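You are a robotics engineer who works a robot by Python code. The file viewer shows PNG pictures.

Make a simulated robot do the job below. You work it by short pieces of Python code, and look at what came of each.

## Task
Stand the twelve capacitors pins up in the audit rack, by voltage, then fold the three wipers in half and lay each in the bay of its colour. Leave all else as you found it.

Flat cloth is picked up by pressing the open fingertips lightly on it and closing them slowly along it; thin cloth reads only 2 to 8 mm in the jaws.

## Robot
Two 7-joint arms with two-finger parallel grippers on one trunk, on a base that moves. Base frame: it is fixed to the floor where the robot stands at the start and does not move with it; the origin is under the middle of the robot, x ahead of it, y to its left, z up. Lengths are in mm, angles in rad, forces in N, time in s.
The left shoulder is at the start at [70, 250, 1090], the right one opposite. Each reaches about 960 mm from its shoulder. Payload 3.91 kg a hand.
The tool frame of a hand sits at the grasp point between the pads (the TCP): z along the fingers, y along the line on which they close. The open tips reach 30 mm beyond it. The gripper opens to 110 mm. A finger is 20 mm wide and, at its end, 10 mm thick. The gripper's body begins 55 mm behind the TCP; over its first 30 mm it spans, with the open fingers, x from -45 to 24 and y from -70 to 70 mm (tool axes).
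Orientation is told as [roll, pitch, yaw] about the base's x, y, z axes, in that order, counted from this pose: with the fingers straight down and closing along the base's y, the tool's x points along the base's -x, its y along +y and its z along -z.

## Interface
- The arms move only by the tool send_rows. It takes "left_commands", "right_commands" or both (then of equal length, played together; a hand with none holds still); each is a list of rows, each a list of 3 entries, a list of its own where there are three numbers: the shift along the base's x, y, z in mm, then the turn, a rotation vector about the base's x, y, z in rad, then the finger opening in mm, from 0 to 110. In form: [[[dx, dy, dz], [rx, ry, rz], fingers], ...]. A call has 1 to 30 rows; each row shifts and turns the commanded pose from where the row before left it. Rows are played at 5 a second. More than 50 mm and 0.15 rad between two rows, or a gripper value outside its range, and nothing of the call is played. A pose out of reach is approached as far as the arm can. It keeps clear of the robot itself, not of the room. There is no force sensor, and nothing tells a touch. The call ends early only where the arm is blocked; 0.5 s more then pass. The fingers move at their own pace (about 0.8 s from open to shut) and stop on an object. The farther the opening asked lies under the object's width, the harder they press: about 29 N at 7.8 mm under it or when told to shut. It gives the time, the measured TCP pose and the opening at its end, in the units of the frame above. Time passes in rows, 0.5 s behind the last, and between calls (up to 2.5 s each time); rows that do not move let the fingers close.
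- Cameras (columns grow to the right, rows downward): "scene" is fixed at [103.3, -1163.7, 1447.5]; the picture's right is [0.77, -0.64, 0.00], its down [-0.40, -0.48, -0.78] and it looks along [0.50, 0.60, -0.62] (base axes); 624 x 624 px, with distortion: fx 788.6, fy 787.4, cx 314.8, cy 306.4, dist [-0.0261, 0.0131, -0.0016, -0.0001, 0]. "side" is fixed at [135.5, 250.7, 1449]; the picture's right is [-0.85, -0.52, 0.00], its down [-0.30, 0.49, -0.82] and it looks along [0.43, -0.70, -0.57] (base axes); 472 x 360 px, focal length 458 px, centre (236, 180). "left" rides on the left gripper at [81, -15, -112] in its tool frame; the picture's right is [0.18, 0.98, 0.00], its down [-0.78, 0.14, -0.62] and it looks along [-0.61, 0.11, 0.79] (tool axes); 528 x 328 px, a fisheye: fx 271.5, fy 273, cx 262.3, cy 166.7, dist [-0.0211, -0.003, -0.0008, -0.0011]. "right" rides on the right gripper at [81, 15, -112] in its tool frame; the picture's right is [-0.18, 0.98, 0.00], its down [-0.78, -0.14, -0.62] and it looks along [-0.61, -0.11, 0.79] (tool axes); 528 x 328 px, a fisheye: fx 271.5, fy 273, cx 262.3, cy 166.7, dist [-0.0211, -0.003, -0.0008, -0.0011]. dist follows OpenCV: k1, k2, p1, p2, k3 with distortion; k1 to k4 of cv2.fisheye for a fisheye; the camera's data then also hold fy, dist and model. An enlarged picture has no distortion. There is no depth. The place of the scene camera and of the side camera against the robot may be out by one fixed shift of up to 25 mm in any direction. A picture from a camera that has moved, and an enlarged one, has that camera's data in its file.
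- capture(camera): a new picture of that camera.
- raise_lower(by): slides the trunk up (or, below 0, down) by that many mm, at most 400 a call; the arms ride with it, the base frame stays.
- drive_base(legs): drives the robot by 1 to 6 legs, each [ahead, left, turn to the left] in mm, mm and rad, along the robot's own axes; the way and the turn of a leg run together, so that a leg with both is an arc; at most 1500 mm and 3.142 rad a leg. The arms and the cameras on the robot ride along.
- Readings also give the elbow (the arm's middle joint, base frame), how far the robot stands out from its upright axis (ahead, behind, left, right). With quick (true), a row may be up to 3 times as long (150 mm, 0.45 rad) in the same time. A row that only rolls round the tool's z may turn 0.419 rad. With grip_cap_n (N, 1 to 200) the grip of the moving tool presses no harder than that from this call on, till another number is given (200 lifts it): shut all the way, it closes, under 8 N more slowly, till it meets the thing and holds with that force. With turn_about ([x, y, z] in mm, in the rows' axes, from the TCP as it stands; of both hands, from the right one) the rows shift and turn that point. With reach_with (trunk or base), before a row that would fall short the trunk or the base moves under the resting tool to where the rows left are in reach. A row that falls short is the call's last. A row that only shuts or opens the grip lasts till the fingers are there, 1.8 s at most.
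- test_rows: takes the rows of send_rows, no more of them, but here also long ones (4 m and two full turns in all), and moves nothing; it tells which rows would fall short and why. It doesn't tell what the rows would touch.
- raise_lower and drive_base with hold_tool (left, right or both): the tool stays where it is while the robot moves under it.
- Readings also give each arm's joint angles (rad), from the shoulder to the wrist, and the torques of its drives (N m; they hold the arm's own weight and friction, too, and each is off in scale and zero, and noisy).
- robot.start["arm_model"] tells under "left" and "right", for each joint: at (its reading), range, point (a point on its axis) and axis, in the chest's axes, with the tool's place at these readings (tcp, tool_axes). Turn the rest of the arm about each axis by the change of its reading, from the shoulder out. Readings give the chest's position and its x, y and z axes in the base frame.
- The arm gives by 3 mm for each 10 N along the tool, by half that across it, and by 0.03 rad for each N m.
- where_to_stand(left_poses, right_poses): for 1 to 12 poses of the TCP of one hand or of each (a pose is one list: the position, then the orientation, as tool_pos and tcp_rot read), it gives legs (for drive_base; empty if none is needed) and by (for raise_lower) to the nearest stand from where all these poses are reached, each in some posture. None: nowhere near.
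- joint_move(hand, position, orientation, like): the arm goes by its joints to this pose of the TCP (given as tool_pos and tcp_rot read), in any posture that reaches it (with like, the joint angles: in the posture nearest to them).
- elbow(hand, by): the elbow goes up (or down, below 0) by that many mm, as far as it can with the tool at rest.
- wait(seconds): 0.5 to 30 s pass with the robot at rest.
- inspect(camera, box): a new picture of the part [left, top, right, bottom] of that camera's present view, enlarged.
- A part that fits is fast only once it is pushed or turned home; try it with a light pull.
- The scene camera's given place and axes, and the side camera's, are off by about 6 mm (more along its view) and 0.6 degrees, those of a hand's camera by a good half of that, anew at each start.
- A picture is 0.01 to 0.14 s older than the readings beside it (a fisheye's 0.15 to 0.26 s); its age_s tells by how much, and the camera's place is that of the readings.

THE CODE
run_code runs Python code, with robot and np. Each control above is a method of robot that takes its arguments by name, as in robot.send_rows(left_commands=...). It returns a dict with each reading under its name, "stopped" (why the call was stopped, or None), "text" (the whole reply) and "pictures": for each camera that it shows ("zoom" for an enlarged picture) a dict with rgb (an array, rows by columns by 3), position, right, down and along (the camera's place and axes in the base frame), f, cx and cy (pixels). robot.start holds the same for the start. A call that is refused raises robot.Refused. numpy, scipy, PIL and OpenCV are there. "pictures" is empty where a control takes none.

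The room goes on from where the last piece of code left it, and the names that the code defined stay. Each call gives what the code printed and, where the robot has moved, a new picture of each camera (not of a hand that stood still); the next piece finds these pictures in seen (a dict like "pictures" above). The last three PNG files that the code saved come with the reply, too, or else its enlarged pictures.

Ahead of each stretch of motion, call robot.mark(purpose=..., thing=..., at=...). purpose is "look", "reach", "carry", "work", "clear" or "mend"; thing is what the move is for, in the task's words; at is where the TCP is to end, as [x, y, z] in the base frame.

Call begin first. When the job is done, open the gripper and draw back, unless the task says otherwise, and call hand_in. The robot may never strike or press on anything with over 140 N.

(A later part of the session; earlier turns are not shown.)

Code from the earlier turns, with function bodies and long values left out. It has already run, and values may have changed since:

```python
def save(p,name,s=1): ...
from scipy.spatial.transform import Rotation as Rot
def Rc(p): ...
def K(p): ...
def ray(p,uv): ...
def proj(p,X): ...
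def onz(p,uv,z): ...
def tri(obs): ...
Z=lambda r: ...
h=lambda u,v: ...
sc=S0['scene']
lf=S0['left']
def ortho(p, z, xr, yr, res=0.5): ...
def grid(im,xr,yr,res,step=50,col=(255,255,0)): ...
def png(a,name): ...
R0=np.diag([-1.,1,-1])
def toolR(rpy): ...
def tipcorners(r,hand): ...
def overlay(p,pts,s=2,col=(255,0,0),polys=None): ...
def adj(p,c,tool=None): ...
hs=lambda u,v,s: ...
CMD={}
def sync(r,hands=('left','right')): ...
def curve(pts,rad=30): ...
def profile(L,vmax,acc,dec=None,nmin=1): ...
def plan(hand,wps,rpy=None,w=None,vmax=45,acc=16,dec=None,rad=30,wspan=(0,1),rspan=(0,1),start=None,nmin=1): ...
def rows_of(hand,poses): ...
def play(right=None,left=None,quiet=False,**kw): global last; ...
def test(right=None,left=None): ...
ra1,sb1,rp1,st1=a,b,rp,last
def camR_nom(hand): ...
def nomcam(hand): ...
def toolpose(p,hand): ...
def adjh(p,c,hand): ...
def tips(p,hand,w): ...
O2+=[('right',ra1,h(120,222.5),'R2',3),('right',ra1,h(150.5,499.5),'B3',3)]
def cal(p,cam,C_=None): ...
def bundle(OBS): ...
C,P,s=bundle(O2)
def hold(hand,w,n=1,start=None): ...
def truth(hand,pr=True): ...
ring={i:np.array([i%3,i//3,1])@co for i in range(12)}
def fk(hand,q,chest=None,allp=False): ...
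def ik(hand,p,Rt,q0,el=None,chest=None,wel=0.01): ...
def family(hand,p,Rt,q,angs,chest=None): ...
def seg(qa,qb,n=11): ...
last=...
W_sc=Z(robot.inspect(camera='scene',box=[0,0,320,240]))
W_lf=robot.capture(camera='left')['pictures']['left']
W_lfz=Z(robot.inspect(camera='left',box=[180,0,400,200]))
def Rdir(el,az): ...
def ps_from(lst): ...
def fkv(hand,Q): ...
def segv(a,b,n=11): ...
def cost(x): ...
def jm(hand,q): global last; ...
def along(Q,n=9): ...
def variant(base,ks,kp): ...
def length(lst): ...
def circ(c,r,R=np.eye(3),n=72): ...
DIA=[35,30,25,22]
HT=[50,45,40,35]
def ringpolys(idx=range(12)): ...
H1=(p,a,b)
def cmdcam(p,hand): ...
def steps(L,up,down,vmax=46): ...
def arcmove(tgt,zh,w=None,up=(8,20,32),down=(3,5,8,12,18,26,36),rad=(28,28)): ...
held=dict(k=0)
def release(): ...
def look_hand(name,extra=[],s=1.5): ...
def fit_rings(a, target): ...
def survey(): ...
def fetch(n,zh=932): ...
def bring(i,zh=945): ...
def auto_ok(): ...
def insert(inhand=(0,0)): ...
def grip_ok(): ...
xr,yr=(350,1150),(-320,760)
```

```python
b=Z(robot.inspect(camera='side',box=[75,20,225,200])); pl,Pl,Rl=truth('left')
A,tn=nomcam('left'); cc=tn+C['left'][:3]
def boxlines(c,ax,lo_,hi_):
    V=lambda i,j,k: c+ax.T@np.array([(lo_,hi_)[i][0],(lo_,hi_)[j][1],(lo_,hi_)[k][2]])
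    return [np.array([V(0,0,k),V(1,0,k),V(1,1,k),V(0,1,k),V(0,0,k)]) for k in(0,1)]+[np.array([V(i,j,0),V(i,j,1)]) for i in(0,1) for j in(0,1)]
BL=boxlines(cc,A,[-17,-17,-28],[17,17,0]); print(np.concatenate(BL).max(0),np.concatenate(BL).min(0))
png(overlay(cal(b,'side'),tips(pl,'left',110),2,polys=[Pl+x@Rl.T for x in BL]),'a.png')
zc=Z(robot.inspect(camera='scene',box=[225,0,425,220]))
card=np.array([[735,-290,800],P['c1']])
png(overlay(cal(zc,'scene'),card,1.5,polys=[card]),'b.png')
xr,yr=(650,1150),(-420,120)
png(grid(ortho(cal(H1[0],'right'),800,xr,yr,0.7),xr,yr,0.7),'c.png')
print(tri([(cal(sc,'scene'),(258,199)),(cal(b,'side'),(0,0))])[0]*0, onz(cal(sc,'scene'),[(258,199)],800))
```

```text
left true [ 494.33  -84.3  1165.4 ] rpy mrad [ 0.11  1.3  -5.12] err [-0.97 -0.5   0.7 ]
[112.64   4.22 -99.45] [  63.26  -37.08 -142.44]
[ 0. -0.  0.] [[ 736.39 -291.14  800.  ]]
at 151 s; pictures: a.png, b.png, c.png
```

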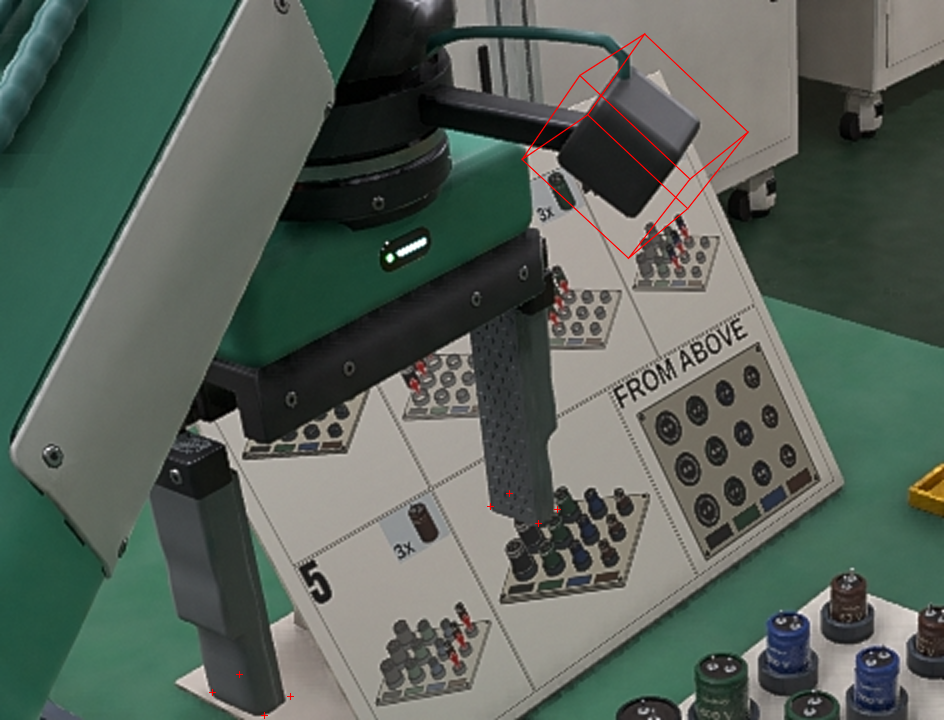

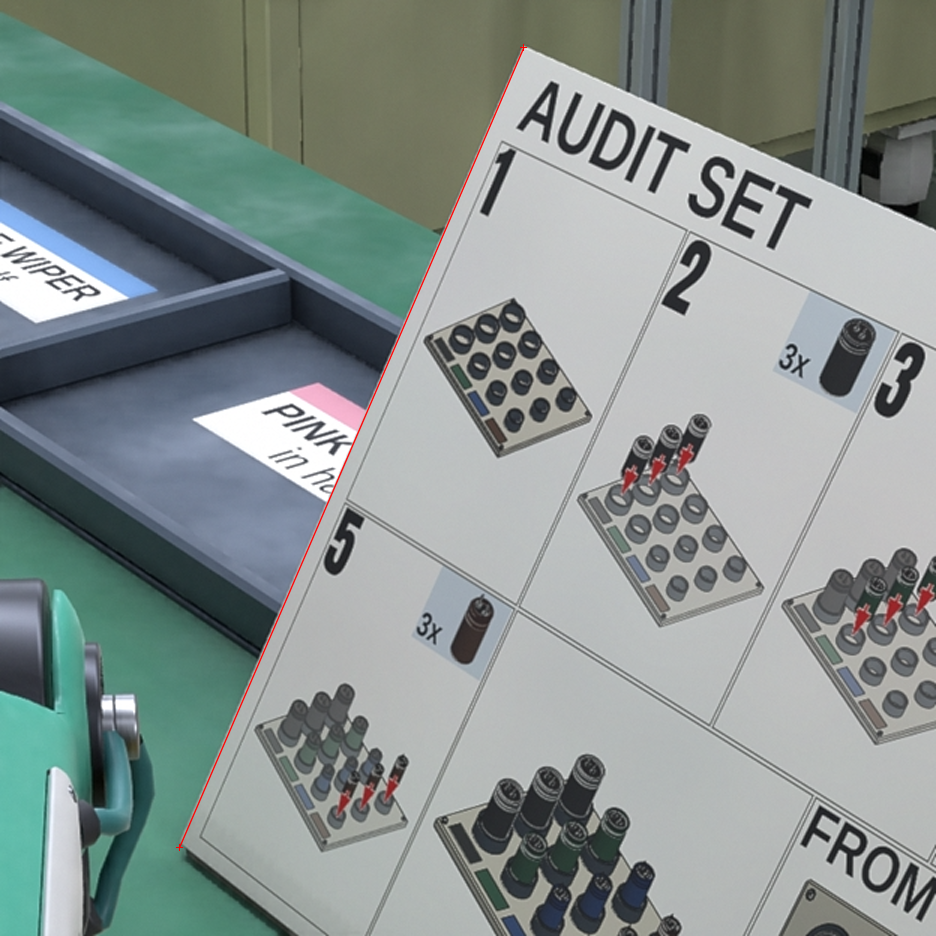

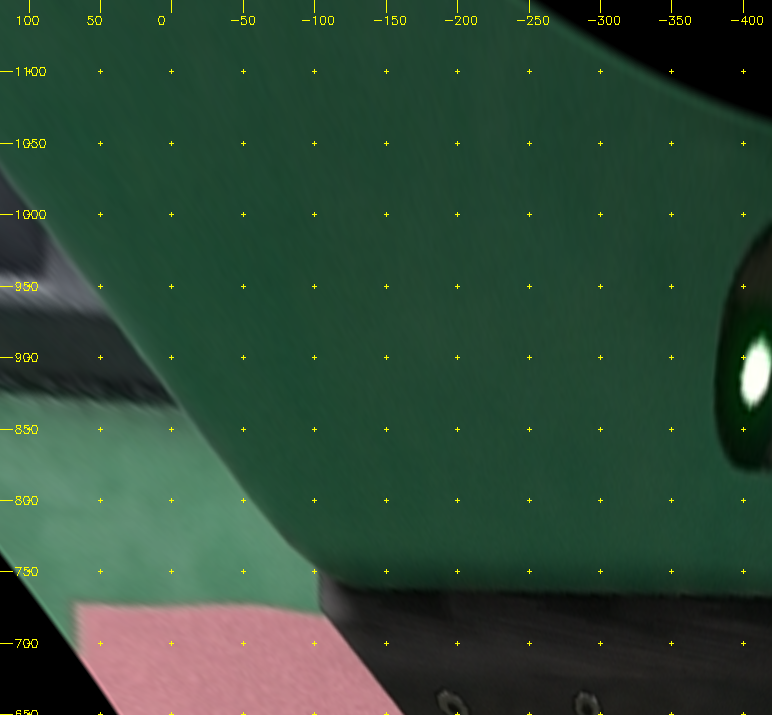

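```python
TH=np.radians(-3.5)
def ori(hand,th,tilt=0): return Rot.from_euler('z',th)*Rot.from_euler('y',-tilt)*Rot.from_euler('z',np.pi/2 if hand=='right' else -np.pi/2)
def uv2xy(u,v,th=TH): return np.array([u*np.cos(th)-v*np.sin(th),u*np.sin(th)+v*np.cos(th)])
def pose6(hand,u,v,ztip,tilt):
    R=ori(hand,TH,tilt); p=np.r_[uv2xy(u,v),ztip]-R.apply([0,0,-30]); return p,R
T35=np.radians(35)
keys=[(575,800,0),(575,980,0),(1045,975,T35),(1045,925,T35),(920,820,T35)]
PO={hd:[pose6(hd,u,-18+s*95,z,t) for u,z,t in keys] for hd,s in(('left',1),('right',-1))}
f6=lambda L:[list(map(float,np.r_[p,R.as_euler('xyz')])) for p,R in L]
print(robot.where_to_stand(left_poses=f6(PO['left']),right_poses=f6(PO['right']))['text'])
cp,ca=np.array(last['chest position']),np.array(last['chest axes']).T
for bx in (150,):
    ch=(cp+[bx,237,0],ca)
    for hd,s in(('left',1),('right',-1)):
        q=np.array(last[hd+'_joint angles']); q[6]-=1.4
        for p,R in PO[hd]:
            el=np.array([bx+300,-40+s*500,1130.])
            q,e,E=ik(hd,p,R.as_matrix()@R0,q,el,ch); print(hd,p,q,round(e,1),E)
print(last['text'])
```

```text
legs: [[300.0, 0.0, 0.0], [0.0, 0.0, 0.262]]
by: -100.0
left [578.63  41.75 830.  ] [ 0.96  0.55 -1.6   1.91  0.95 -1.43 -0.21] 0.0 [ 509.22  400.   1084.29]
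left [ 578.63   41.75 1010.  ] [ 1.05  0.54 -1.27  2.14  1.2  -1.82 -0.14] 0.0 [ 529.95  399.49 1116.64]
left [1030.58   14.11  999.57] [ 1.27  0.06 -1.23  0.69  0.78 -1.02 -0.93] 0.0 [ 605.67  213.06 1176.02]
left [1030.58   14.11  949.57] [ 1.23  0.02 -1.28  0.59  0.8  -0.92 -0.94] 0.1 [ 600.68  197.23 1160.93]
left [905.81  21.74 844.57] [ 1.04  0.27 -1.45  1.14  0.57 -0.98 -0.51] 0.0 [ 559.65  297.53 1092.58]
right [ 567.03 -147.89  830.  ] [ 0.96  0.61 -1.63  1.96  0.95 -1.4  -0.09] 0.0 [ 494.9  -503.75 1094.23]
right [ 567.03 -147.89 1010.  ] [ 1.02  0.61 -1.24  2.2   1.2  -1.81 -0.05] 0.0 [ 509.53 -504.69 1117.95]
right [1018.98 -175.53  999.57] [ 1.23  0.22 -1.2   0.88  0.73 -1.1  -0.82] 0.0 [ 592.45 -359.49 1163.63]
right [1018.98 -175.53  949.57] [ 1.19  0.19 -1.26  0.8   0.73 -1.   -0.81] 0.0 [ 589.12 -348.75 1149.08]
right [ 894.21 -167.9   844.57] [ 1.03  0.39 -1.44  1.25  0.54 -1.02 -0.41] 0.0 [ 542.35 -424.15 1095.85]
time: 150.5
left_tool_pos: [494.5, -84.0, 1166.3]
left_tcp_rot: [0.002, 0.001, -0.005]
left_width: 109.9
left_joint angles: [1.244, 0.74, -0.972, 2.068, 1.527, -2.011, 1.246]
left_joint torques: [21.4, 2.59, 9.57, 0.39, -0.02, -0.06, -0.14]
left_elbow: [365.3, 226.4, 1201.2]
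right_tool_pos: [485.0, -543.2, 854.7]
right_tcp_rot: [0.001, -0.001, 0.006]
right_width: 20.6
right_joint angles: [0.768, 0.901, -1.22, 1.911, 1.018, -1.442, 0.948]
right_joint torques: [15.5, 8.28, 7.56, 3.95, 0.19, -0.42, 0.1]
right_elbow: [252.1, -827.5, 1101.0]
right joints allow a turn about the tool's z of: [2.793, -4.014]
trunk travel left (down, up): [-724.0, 216.0]
robot x, y, heading: [-1.7, -277.5, -0.003]
stands out: [545.0, 290.0, 590.0, 633.0]
chest position: [3.7, -278.0, 1288.7]
chest axes: [[1.0, -0.005, -0.0036], [0.005, 1.0, 0.0002], [0.0036, -0.0002, 1.0]]
at 151 s; pictures: scene, side
```

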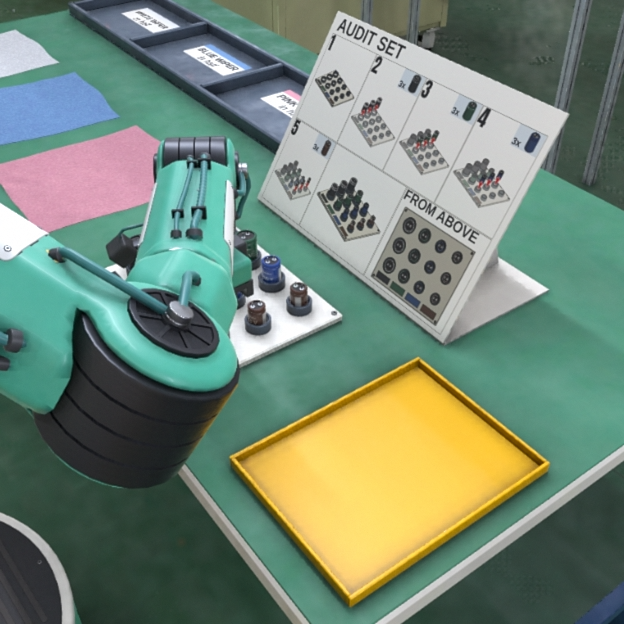

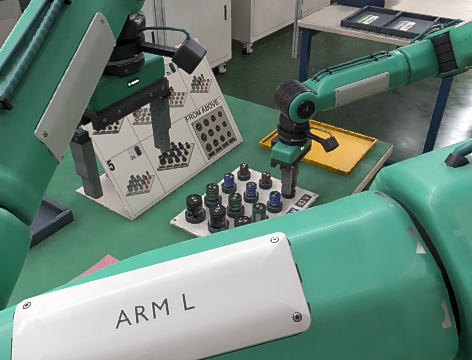

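```python
def plan2(wL,wR,RL=None,RR=None,w=None,up=(8,20,32),down=(5,13,24,36),vmax=46,rad=40,rspan=(0,1),wspan=(0,1),rmax=0.145):
    cur={};L=0;rot=0
    for hd,wp,R1 in(('left',wL,RL),('right',wR,RR)):
        c=CMD[hd]; cv=curve([c['p']]+list(wp),rad); sl=np.r_[0,np.cumsum(np.linalg.norm(np.diff(cv,axis=0),axis=1))]
        rv=((R1 or c['R'])*c['R'].inv()).as_rotvec() if R1 is None else (R1*c['R'].inv()).as_rotvec()
        cur[hd]=(cv,sl,rv); L=max(L,sl[-1]); rot=max(rot,np.linalg.norm(rv))
    vm=vmax
    while True:
        u=steps(L,up,down,vm); fr=np.clip((u-rspan[0])/(rspan[1]-rspan[0]),0,1)
        if np.max(np.diff(np.r_[0,fr]))*rot<rmax: break
        vm*=0.95
    out={}
    for hd,(cv,sl,rv) in cur.items():
        c=CMD[hd]; w1=c['w'] if w is None else w
        out[hd]=[dict(p=np.array([np.interp(x*sl[-1],sl,cv[:,j]) for j in range(3)]),R=Rot.from_rotvec(rv*f)*c['R'],w=c['w']+(w1-c['w'])*np.clip((x-wspan[0])/(wspan[1]-wspan[0]),0,1)) for x,f in zip(u,fr)]
    return out
def plan2(wL,wR,RL=None,RR=None,w=None,up=(8,20,32),down=(5,13,24,36),vmax=46,rad=40,rspan=(0,1),wspan=(0,1),rmax=0.145):
    cur={};L=0;rot=0
    for hd,wp,R1 in(('left',wL,RL),('right',wR,RR)):
        c=CMD[hd]; cv=curve([c['p']]+list(wp),rad); sl=np.r_[0,np.cumsum(np.linalg.norm(np.diff(cv,axis=0),axis=1))]
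        rv=np.zeros(3) if R1 is None else (R1*c['R'].inv()).as_rotvec()
        cur[hd]=(cv,sl,rv); L=max(L,sl[-1]); rot=max(rot,np.linalg.norm(rv))
    vm=vmax
    while True:
        u=steps(L,up,down,vm); fr=np.clip((u-rspan[0])/(rspan[1]-rspan[0]),0,1)
        if np.max(np.diff(np.r_[0,fr]))*rot<rmax: break
        vm*=0.95
    out={}
    for hd,(cv,sl,rv) in cur.items():
        c=CMD[hd]; w1=c['w'] if w is None else w
        out[hd]=[dict(p=np.array([np.interp(x*sl[-1],sl,cv[:,j]) for j in range(3)]),R=Rot.from_rotvec(rv*f)*c['R'],w=c['w']+(w1-c['w'])*np.clip((x-wspan[0])/(wspan[1]-wspan[0]),0,1)) for x,f in zip(u,fr)]
    return out
CMD['left']=dict(p=np.array([494.5,-84,1165.8]),R=Rot.from_euler('xyz',[0.001,0.001,-0.005]),w=110.)
DRV=np.array([152,237,0.])
hL=np.array([578.2,39.3,950])-DRV; hR=np.array([566.8,-150.3,950])-DRV
sv=CMD['right']['w']; CMD['right']['w']=34
c=CMD['right']['p']
o=plan2([hL],[[c[0],c[1],950],hR],ori('left',TH),ori('right',TH),w=50,rspan=(0.2,1),wspan=(0.25,0.9),rad=45)
tx=test(**o); print(len(o['left']),tx); CMD['right']['w']=sv
if 'every row' in tx:
    release()
    robot.mark(purpose='reach',thing='pink wiper',at=[566.8,-150.3,830])
    r=play(**o); print(r['text'])
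```

```text
16 every row is in reach
right t 155.5 n 16 cmd [ 414.8 -387.3  950. ] pos [414.5, -385.2, 950.9] rot [0.007, 0.002, 1.516] w 49.8 stopped None
left t 155.5 n 16 cmd [ 426.2 -197.7  950. ] pos [425.2, -197.5, 949.3] rot [-0.003, 0.0, -1.631] w 49.9 stopped None
time: 155.5
left_tool_pos: [425.2, -197.5, 949.3]
left_tcp_rot: [-0.003, 0.0, -1.631]
left_width: 49.9
left_joint angles: [1.185, 0.574, -1.587, 2.101, 1.178, -1.543, -0.089]
left_joint torques: [20.98, 1.23, 9.07, 3.06, -0.08, -0.21, -0.13]
left_elbow: [394.0, 171.6, 1160.6]
right_tool_pos: [414.5, -385.2, 950.9]
right_tcp_rot: [0.007, 0.002, 1.516]
right_width: 49.8
right_joint angles: [1.019, 0.632, -1.41, 2.155, 1.108, -1.665, -0.054]
right_joint torques: [17.72, 2.52, 7.75, 3.69, -0.1, 0.0, 0.13]
right_elbow: [353.9, -750.1, 1117.1]
left joints allow a turn about the tool's z of: [2.967, -3.316]
right joints allow a turn about the tool's z of: [3.316, -3.142]
trunk travel left (down, up): [-724.0, 216.0]
robot x, y, heading: [-1.7, -277.5, -0.003]
stands out: [484.0, 290.0, 517.0, 543.0]
chest position: [3.0, -277.6, 1289.0]
chest axes: [[1.0, -0.005, -0.0036], [0.005, 1.0, 0.0001], [0.0036, -0.0001, 1.0]]
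at 156 s; pictures: scene, right, left, side
```

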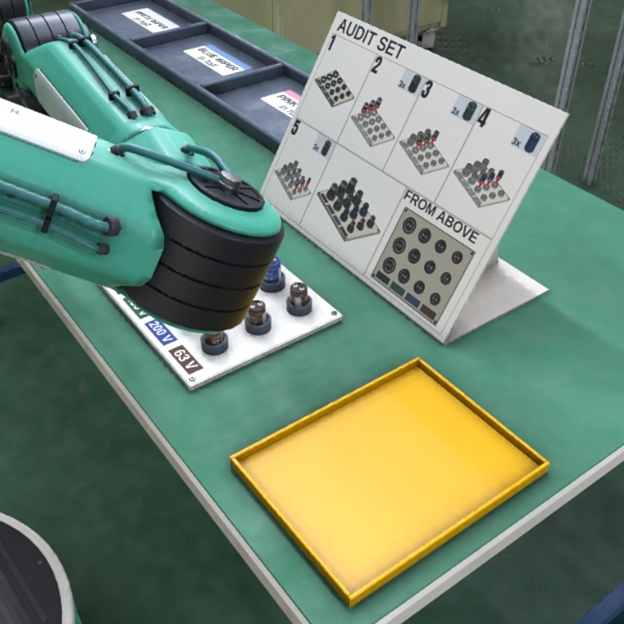

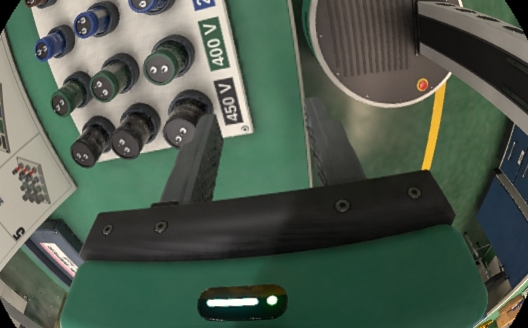

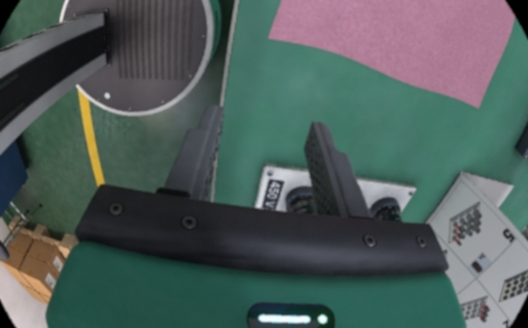

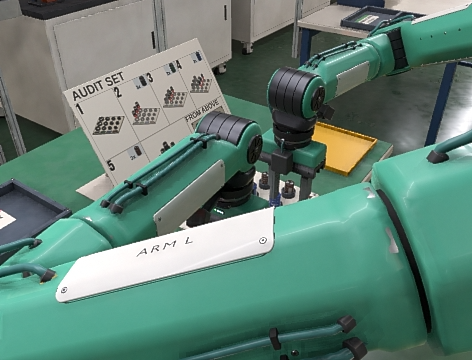

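```python
a=Z(robot.inspect(camera='right',box=[25,0,265,175]))
pol=[circ(ring[i]+[0,0,HT[i//3]-14],DIA[i//3]/2) for i in range(12)]
png(overlay(cal(a,'right'),None,2,polys=pol),'a.png')
preL=robot.capture(camera='left')['pictures']['left']; preLz=Z(robot.inspect(camera='left',box=[170,70,370,230])); pre_w=last['left_width']
png(overlay(cal(preLz,'left'),tips(preL,'left',pre_w),2,polys=pol),'b.png')
robot.mark(purpose='reach',thing='pink wiper',at=[566.8,-150.3,830])
r=robot.drive_base(legs=[[151.3,237.5,0]]); last=r; print(r['text'])
```

```text
time: 157.9
left_tool_pos: [578.0, 38.6, 948.8]
left_tcp_rot: [-0.005, -0.001, -1.634]
left_width: 49.9
left_joint angles: [1.187, 0.574, -1.585, 2.101, 1.18, -1.545, -0.091]
left_joint torques: [20.73, 1.04, 9.55, 3.57, 0.04, -0.08, -0.06]
left_elbow: [546.5, 403.8, 1156.8]
right_tool_pos: [567.1, -150.2, 949.1]
right_tcp_rot: [0.001, 0.003, 1.511]
right_width: 49.8
right_joint angles: [1.019, 0.634, -1.412, 2.159, 1.101, -1.665, -0.052]
right_joint torques: [18.38, 2.35, 8.13, 3.55, 0.01, -0.09, 0.14]
right_elbow: [504.2, -513.9, 1118.2]
trunk travel left (down, up): [-725.0, 215.0]
robot x, y, heading: [152.3, -43.4, -0.012]
stands out: [484.0, 290.0, 518.0, 543.0]
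chest position: [156.1, -40.7, 1289.4]
chest axes: [[1.0, -0.0082, -0.004], [0.0082, 1.0, -0.0006], [0.004, 0.0006, 1.0]]
at 158 s; pictures: scene, right, left, side, a.png, b.png
```

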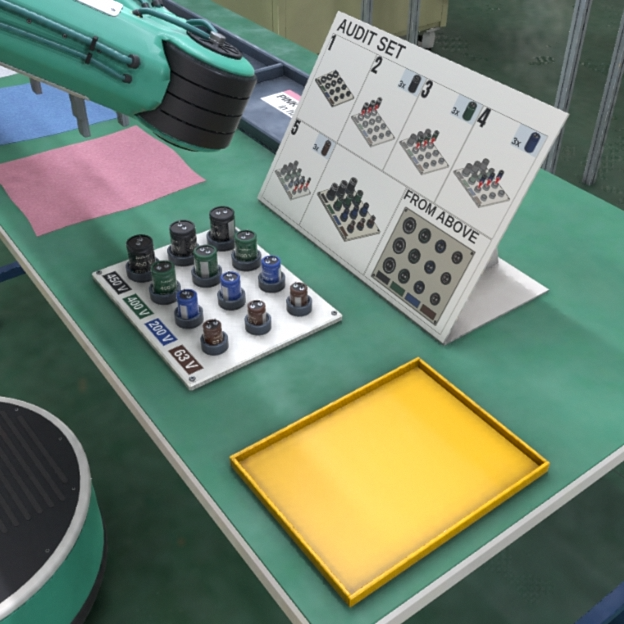

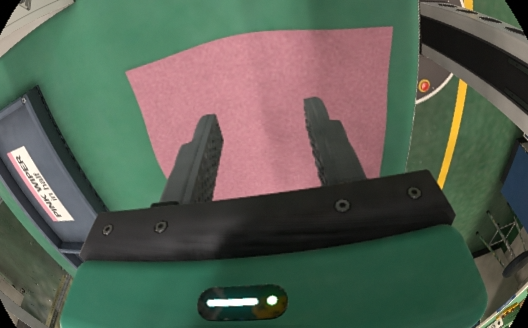

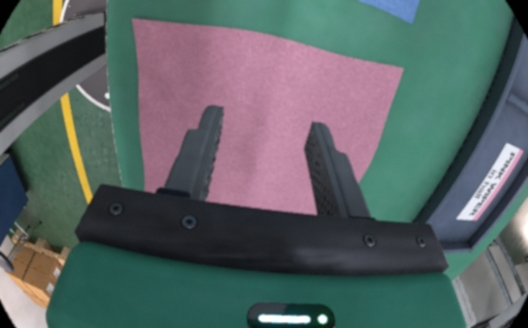

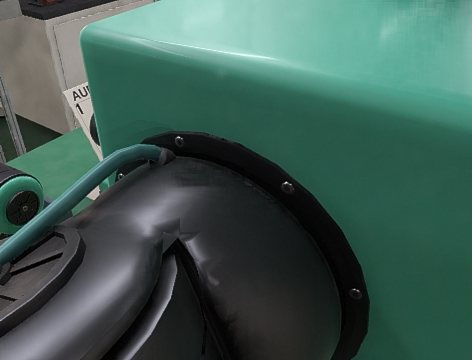

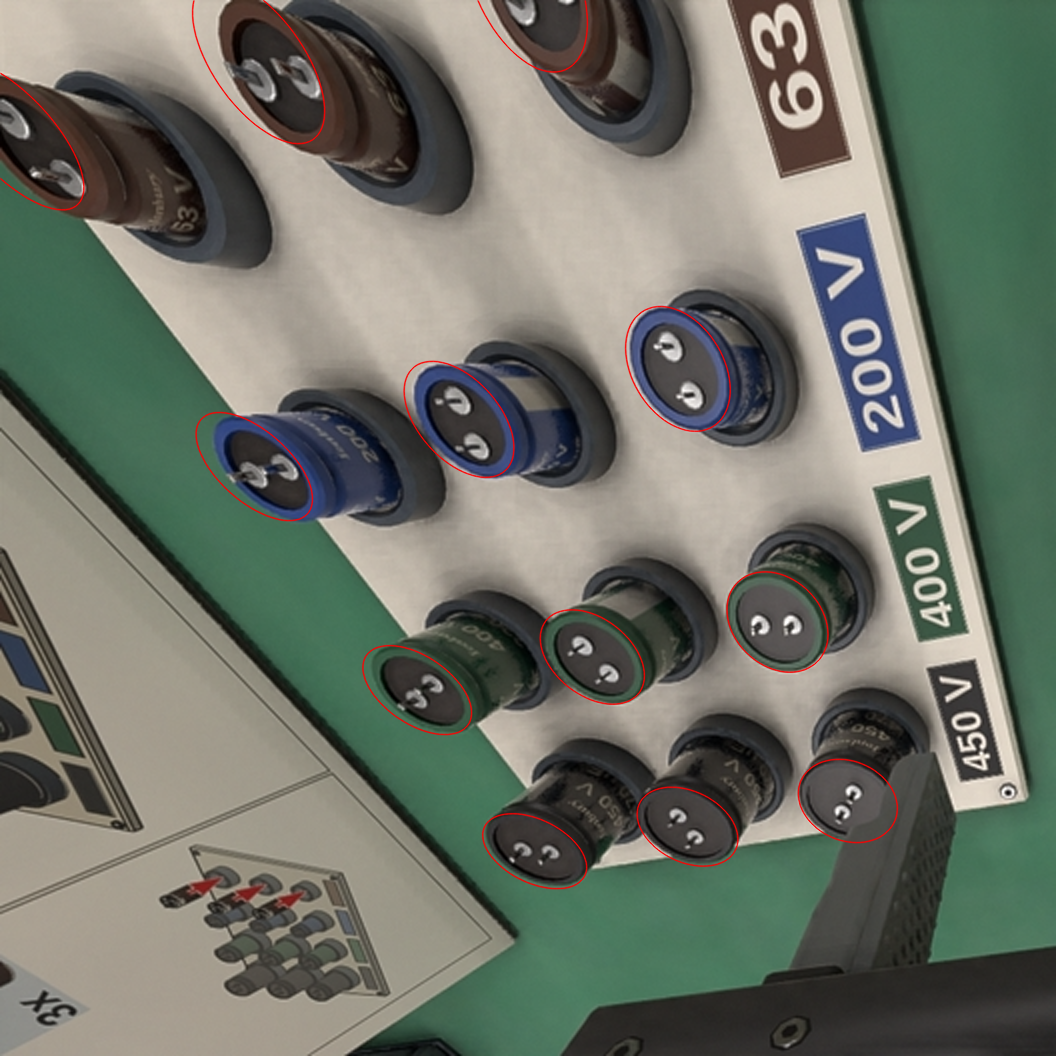

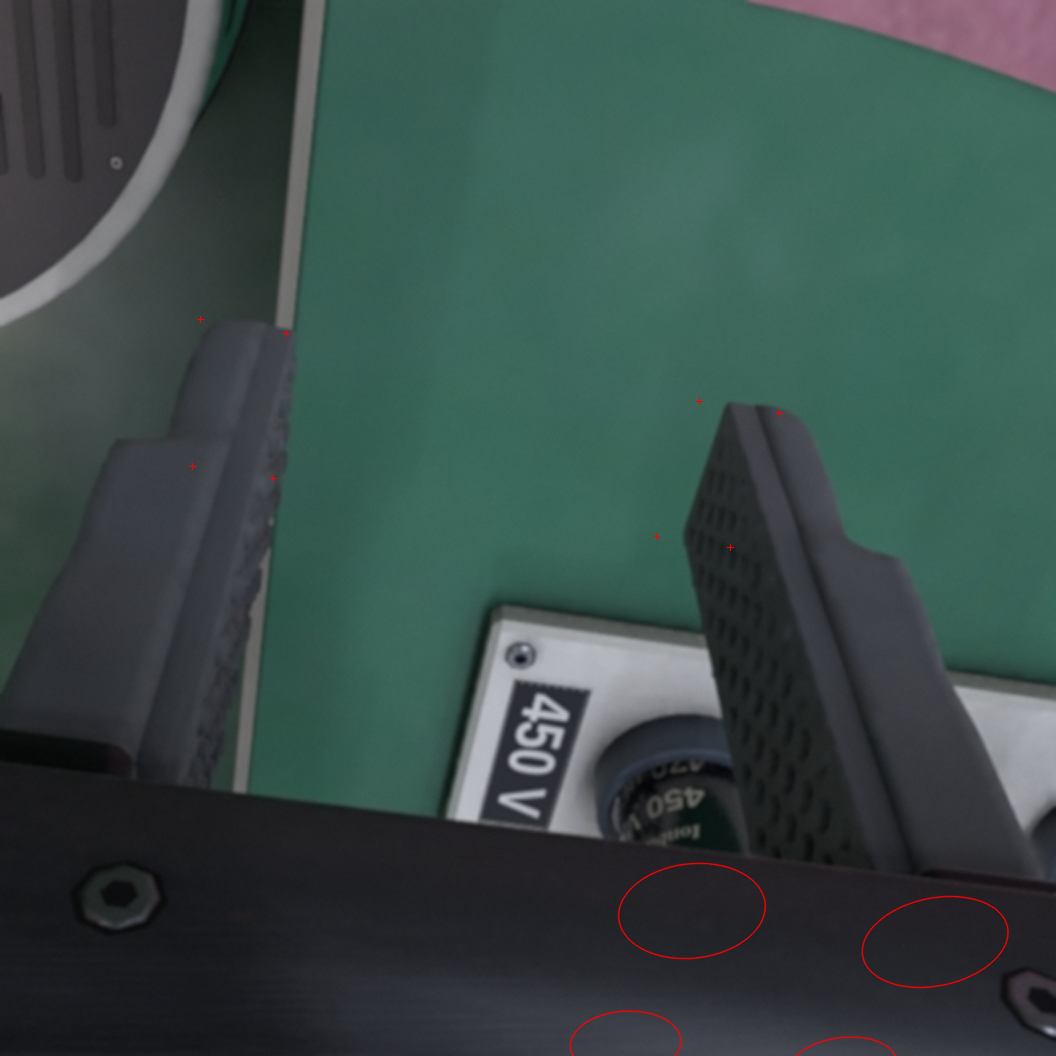

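```python
pL=seen['left']; pR=seen['right']; scN=seen['scene']
Tl=tips(preL,'left',pre_w+1.4)
O3=[o for o in O2 if not(o[0]=='right' and not isinstance(o[3],str))]
Tr=tips(rp1,'right',53.4)
O3+=[('right',ra1,h(709,535),Tr[5],1.5),('right',ra1,h(297,606),Tr[1],1.5),('right',ra1,h(333,728),Tr[0],2)]
O3+=[('left',preLz,h(295,330),Tl[1],1.5),('left',preLz,h(729,404),Tl[5],1.5),('left',preLz,h(684,537),Tl[4],2),('left',preLz,h(520,655),'sA',2.5)]
O3+=[('right',pR,(392.3,26),'pk',1.2),('right',pR,(125.7,71.3),'pFR',1.2),('left',preL,(269,39),'pk',1.2),('left',preL,(480,107.5),'pFR',1.2),('scene',sc,(205,181),'pFR',0.8),
     ('left',pL,(132,18),'pNL',1.2),('left',pL,(403.5,68),'pFL',1.2),('scene',sc,(137,126),'pFL',0.8),
     ('left',W_lfz,(89,32),'pk',2),('left',W_lfz,(406,125),'pNL',2),('left',W_lfz,(282,408),'pFL',2),('left',W_lfz,(55,363),'pFR',2),('left',lf,(418,57),'pNL',1.2),
     ('left',W_lfz,(326,411),'bFR',2),('scene',sc,(119,117),'bFR',0.8),('left',pL,(413,23),'bFR',1.2)]
C_old={k:v.copy() for k,v in C.items()}
C,P2,s=bundle(O3)
print(s.cost)
for k,v in C.items(): print(k,v[:3],np.degrees(v[3:]))
for k in('pk','pFR','pNL','pFL','bFR','sA','r0','r11'): print(k,P2[k])
xr,yr=(380,1120),(-300,200)
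A_=grid(ortho(cal(pL,'left'),801,xr,yr,0.8),xr,yr,0.8); B_=grid(ortho(cal(pR,'right'),801,xr,yr,0.8),xr,yr,0.8)
png(np.concatenate([A_,B_],1),'a.png')
```

```text
big right r11 [-0.02  1.62]
  big left pFR [-2.2  -0.21]
36.77583614871866
scene [13.12 -3.31 -9.63] [-0.16 -0.19 -0.27]
side [ 9.46 -3.21 -9.22] [-0.16 -0.07 -0.32]
left [-3.04 -0.92  4.84] [ 0.01 -0.03  0.16]
right [-4.87 -1.93  0.71] [-0.34 -0.56  0.29]
pk [ 426.24 -168.17  801.11]
pFR [ 707.18 -187.77  799.48]
pNL [440.64  84.45 797.57]
pFL [724.62  65.26 795.54]
bFR [718.08 116.46 798.04]
sA [ 447.7  -321.04  809.04]
r0 [ 496.07 -357.64  821.62]
r11 [ 607.99 -552.43  821.45]
at 158 s; pictures: a.png
```

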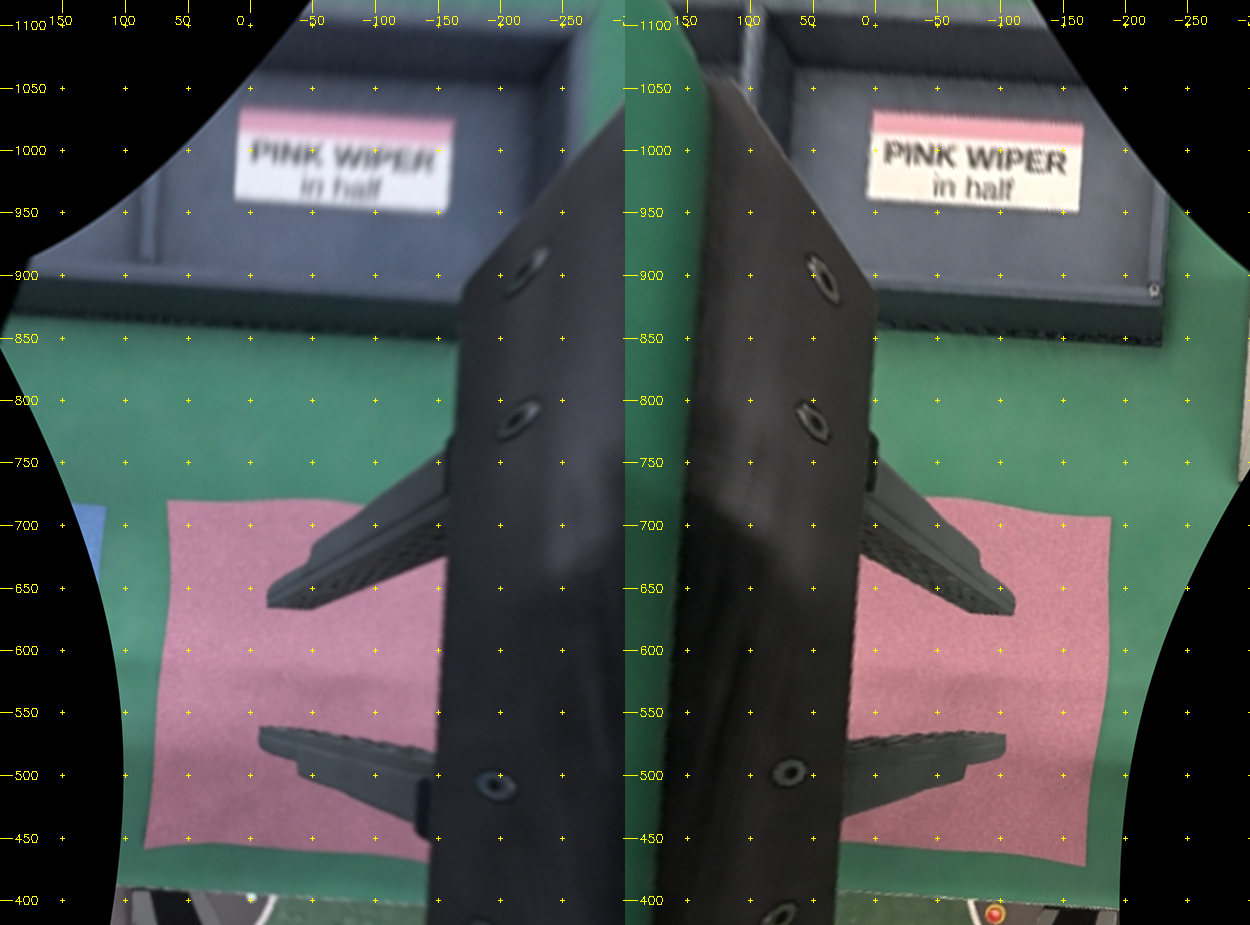

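```python
def resync(pr=True):
    for hd in('left','right'):
        p=robot.capture(camera=hd)['pictures'][hd]; Pp,R=toolpose(p,hd)
        CMD[hd]['p']=(Pp+np.array(last[hd+'_tool_pos']))/2
        CMD[hd]['R']=Rot.concatenate([Rot.from_matrix(R@R0.T),Rot.from_euler('xyz',last[hd+'_tcp_rot'])]).mean()
        if pr: print(hd,CMD[hd]['p'],CMD[hd]['R'].as_euler('xyz').round(4).tolist())
resync()
gL=np.array([582,39,829.]); gR=np.array([569.7,-155,829.]); th=-np.arctan2(gL[0]-gR[0],gL[1]-gR[1]); print(np.degrees(th))
o=plan2([gL+[0,0,50],gL],[gR+[0,0,50],gR],ori('left',th),ori('right',th),w=50,down=(2,3,6,12,20,30),rspan=(0,0.6))
print(test(**o))
robot.mark(purpose='reach',thing='pink wiper',at=gR.tolist())
print(last['left_joint torques'],last['right_joint torques'])
r=play(**o); print(r['left_joint torques'],r['right_joint torques'])
truth('left'); truth('right')
a=Z(robot.inspect(camera='scene',box=[0,90,210,245]))
```

```text
left [577.88  38.3  948.65] [-0.0053, -0.0004, -1.6326]
right [ 566.53 -150.71  948.77] [0.0009, 0.0036, 1.5107]
-3.627814700853375
every row is in reach
[20.73, 1.04, 9.55, 3.57, 0.04, -0.08, -0.06] [18.38, 2.35, 8.13, 3.55, 0.01, -0.09, 0.14]
right t 160.1 n 9 cmd [ 569.7 -155.   829. ] pos [569.6, -155.9, 832.8] rot [0.001, 0.001, 1.511] w 49.8 stopped None
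left t 160.1 n 9 cmd [582.  39. 829.] pos [580.9, 38.2, 830.7] rot [-0.003, 0.001, -1.634] w 49.5 stopped None
[20.4, 1.98, 7.78, 3.72, -0.18, 0.01, -0.12] [16.74, 2.73, 7.42, 4.22, -0.1, 0.0, 0.03]
left true [580.77  37.03 831.88] rpy mrad [   -4.25     0.76 -1634.14] err [-1.23 -1.97  2.88]
right true [ 568.55 -156.8   830.29] rpy mrad [   0.12    5.06 1511.21] err [-1.15 -1.8   1.29]
at 160 s; pictures: scene, right, left, side, 246_zoom.png
```

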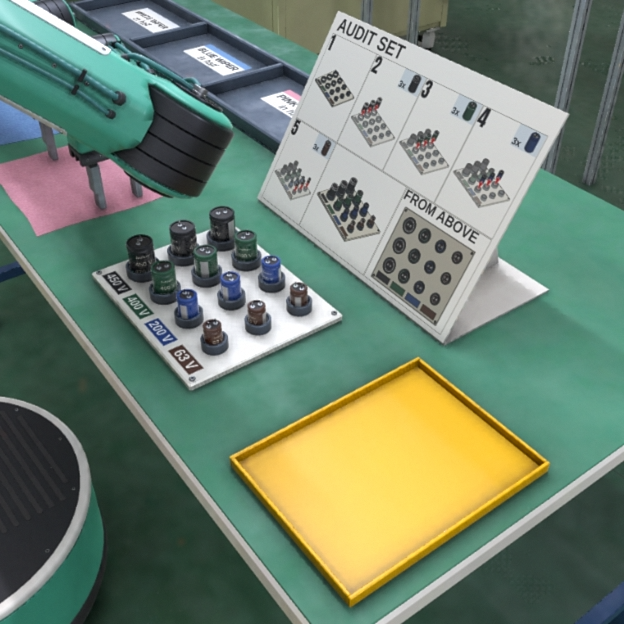

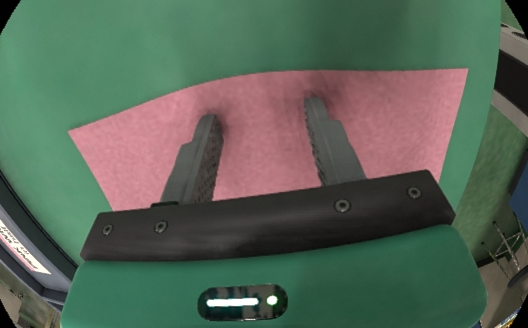

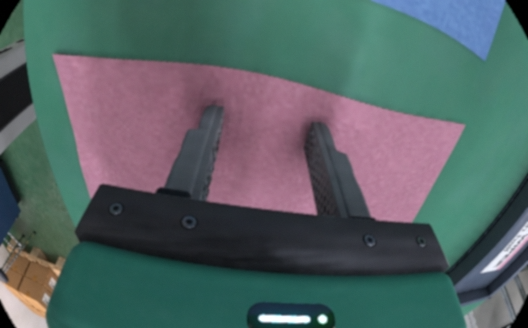

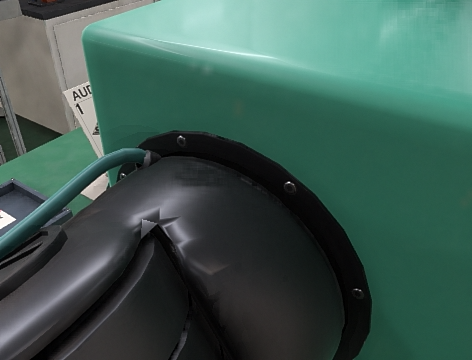

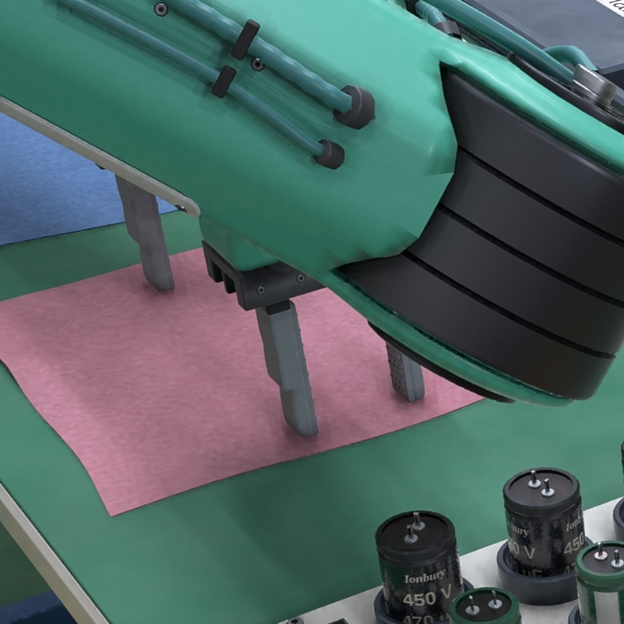

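```python
def both(seq):
    # seq: list of (shift, width)
    return {hd:[dict(p=CMD[hd]['p']+np.array(s,float),R=CMD[hd]['R'],w=w) for s,w in seq] for hd in('left','right')}
robot.mark(purpose='reach',thing='pink wiper',at=(gR-[0,0,1.5]).tolist())
o=both([([0,0,-1.5],50),([0,0,-1.5],50),([0,0,-1.5],46),([0,0,-1.5],42),([0,0,-1.5],38)])
r=play(**o); print(r['left_joint torques'],r['right_joint torques'])
truth('left'); truth('right')
a=Z(robot.inspect(camera='scene',box=[30,130,170,245])); b=Z(robot.inspect(camera='right',box=[170,30,360,200]))
```

```text
right t 161.5 n 5 cmd [ 569.7 -155.   827.5] pos [570.0, -155.5, 832.6] rot [0.002, -0.001, 1.512] w 38.3 stopped None
left t 161.5 n 5 cmd [582.   39.  827.5] pos [580.7, 38.0, 830.5] rot [0.0, 0.003, -1.634] w 38.1 stopped None
[18.51, 2.97, 6.46, 2.64, -0.21, -0.08, -0.14] [15.67, 4.51, 6.56, 3.68, -0.21, -0.09, 0.09]
left true [581.35  35.73 832.  ] rpy mrad [    0.23     3.78 -1634.69] err [-0.65 -3.27  4.5 ]
right true [ 571.19 -156.18  831.06] rpy mrad [   1.93   -2.37 1510.09] err [ 1.49 -1.18  3.56]
at 162 s; pictures: scene, right, left, side, 251_zoom.png, 252_zoom.png
```

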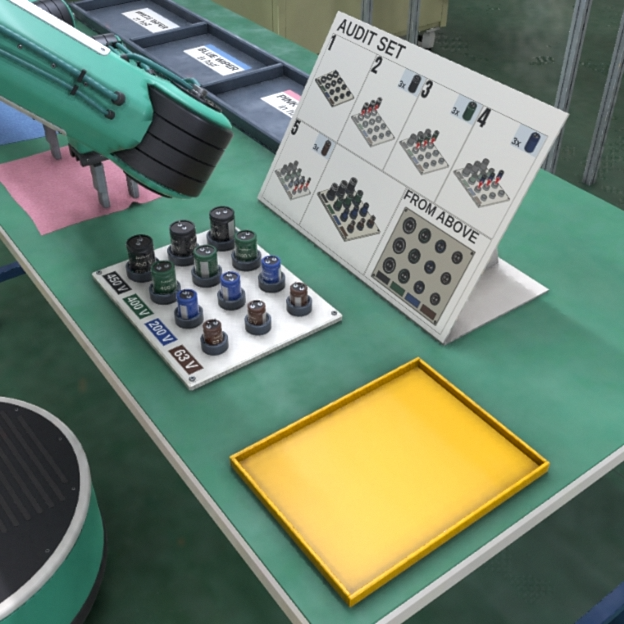

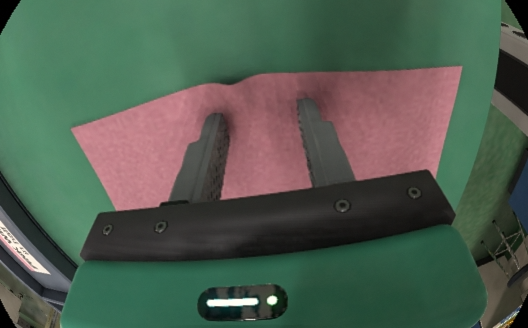

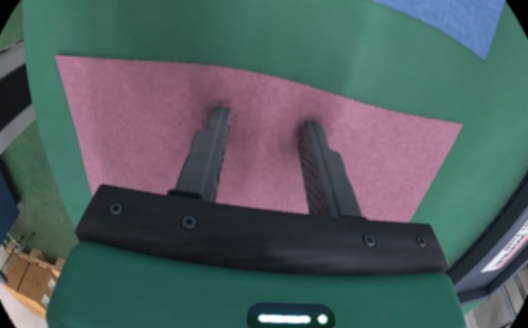

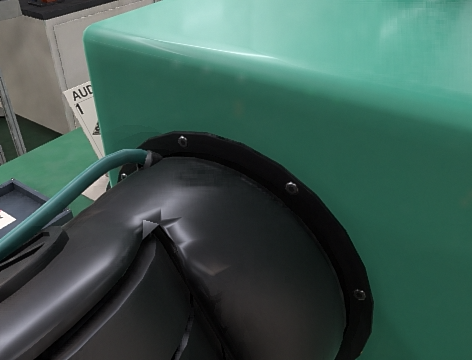

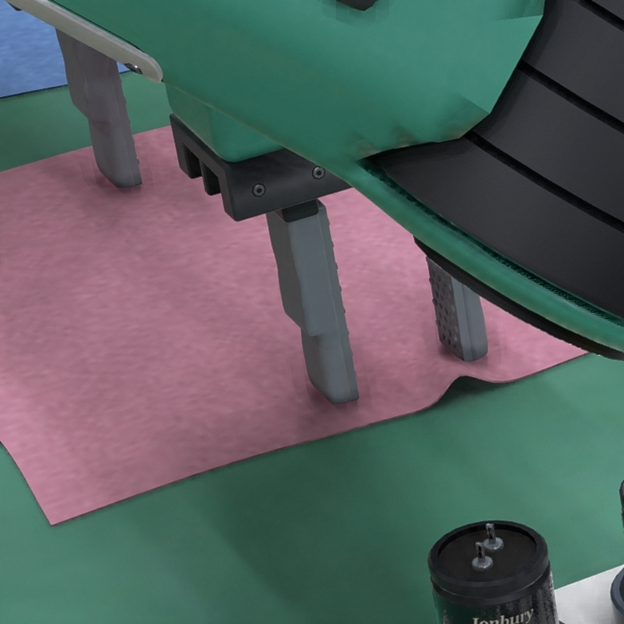

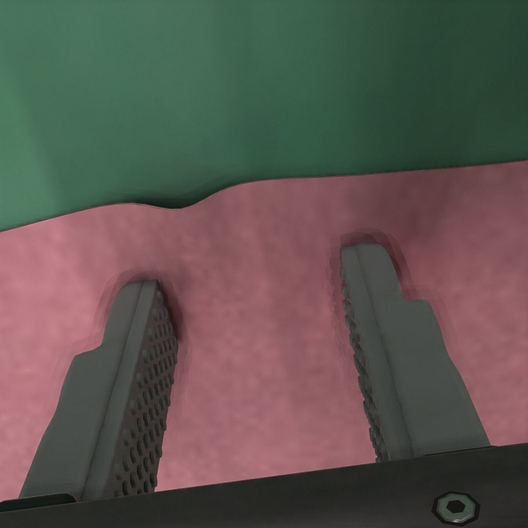

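```python
o=both([([0,0,0],w) for w in (34,30,26,22,18,14,10,5,0,0)])
r=play(**o); print(r['left_joint torques'],r['right_joint torques'])
a=Z(robot.inspect(camera='scene',box=[0,110,200,245])); b=Z(robot.inspect(camera='right',box=[170,30,360,200])); c=Z(robot.inspect(camera='left',box=[170,30,360,200]))
```

```text
right t 165.5 n 10 cmd [ 569.7 -155.   827.5] pos [568.1, -154.4, 831.6] rot [0.0, 0.001, 1.51] w 2.1 stopped None
left t 165.5 n 10 cmd [582.   39.  827.5] pos [580.9, 37.7, 830.5] rot [0.003, 0.004, -1.638] w 2.0 stopped None
[18.6, 2.29, 6.11, 3.06, -0.24, -0.2, -0.07] [15.18, 3.39, 5.82, 4.06, 0.15, -0.22, 0.15]
at 166 s; pictures: scene, right, left, side, 255_zoom.png, 256_zoom.png, 257_zoom.png
```

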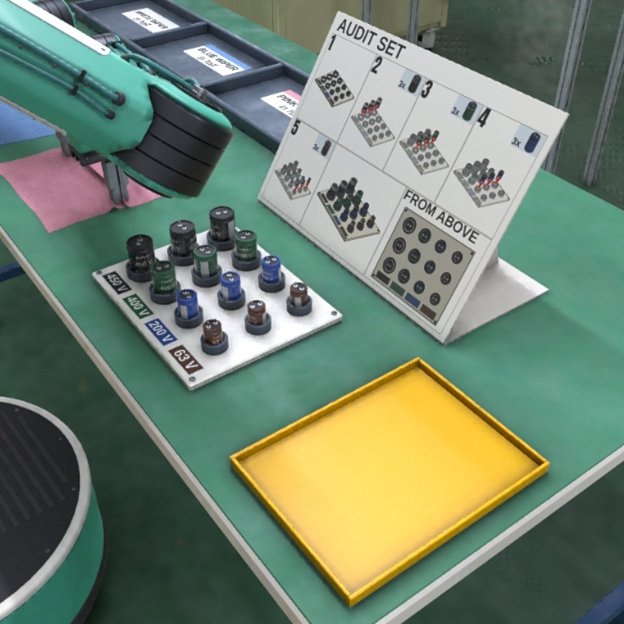

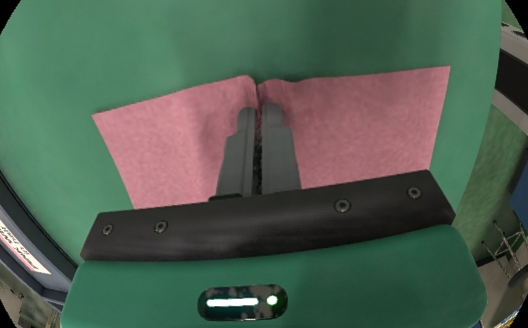

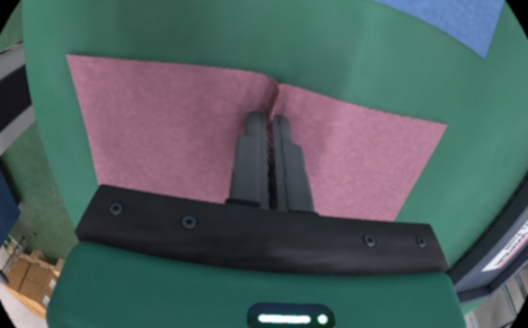

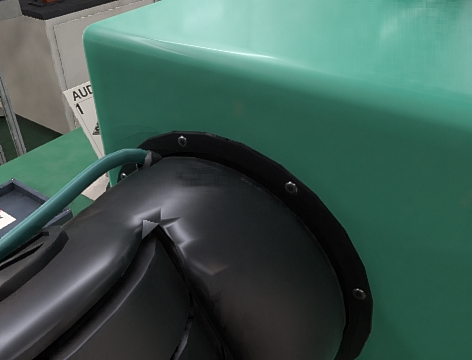

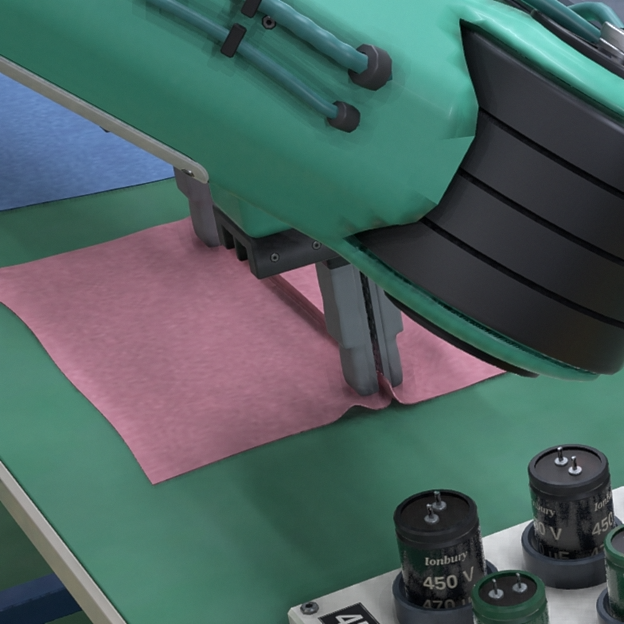

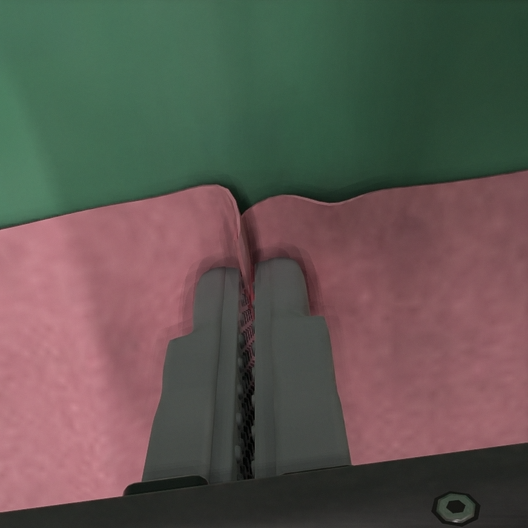

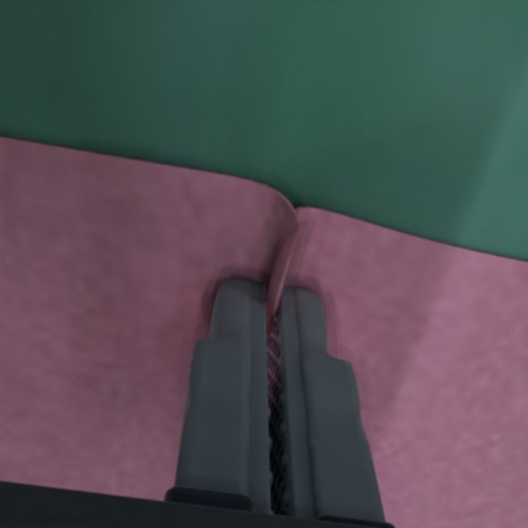

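```python
def halves(cl,cr):
    for hd,cs in(('left',cl),('right',cr)):
        p=robot.capture(camera=hd)['pictures'][hd]; Pp,R=toolpose(p,hd)
        X=onz(cal(p,hd),cs,Pp[2]-30); print(hd,X[:,:2].round(1).tolist(),'tool y',((X-Pp)@R)[:,1],'tool x',((X-Pp)@R)[:,0])
halves([(67,54),(446,125)],[(450,66),(93,115)])
```

```text
left [[455.1, 81.7], [702.7, 58.4]] tool y [-128.56  119.97] tool x [36.38 29.67]
right [[442.5, -170.2], [675.2, -191.7]] tool y [ 124.71 -108.87] tool x [22.4  29.84]
at 166 s; pictures: none, as the robot has not moved
```

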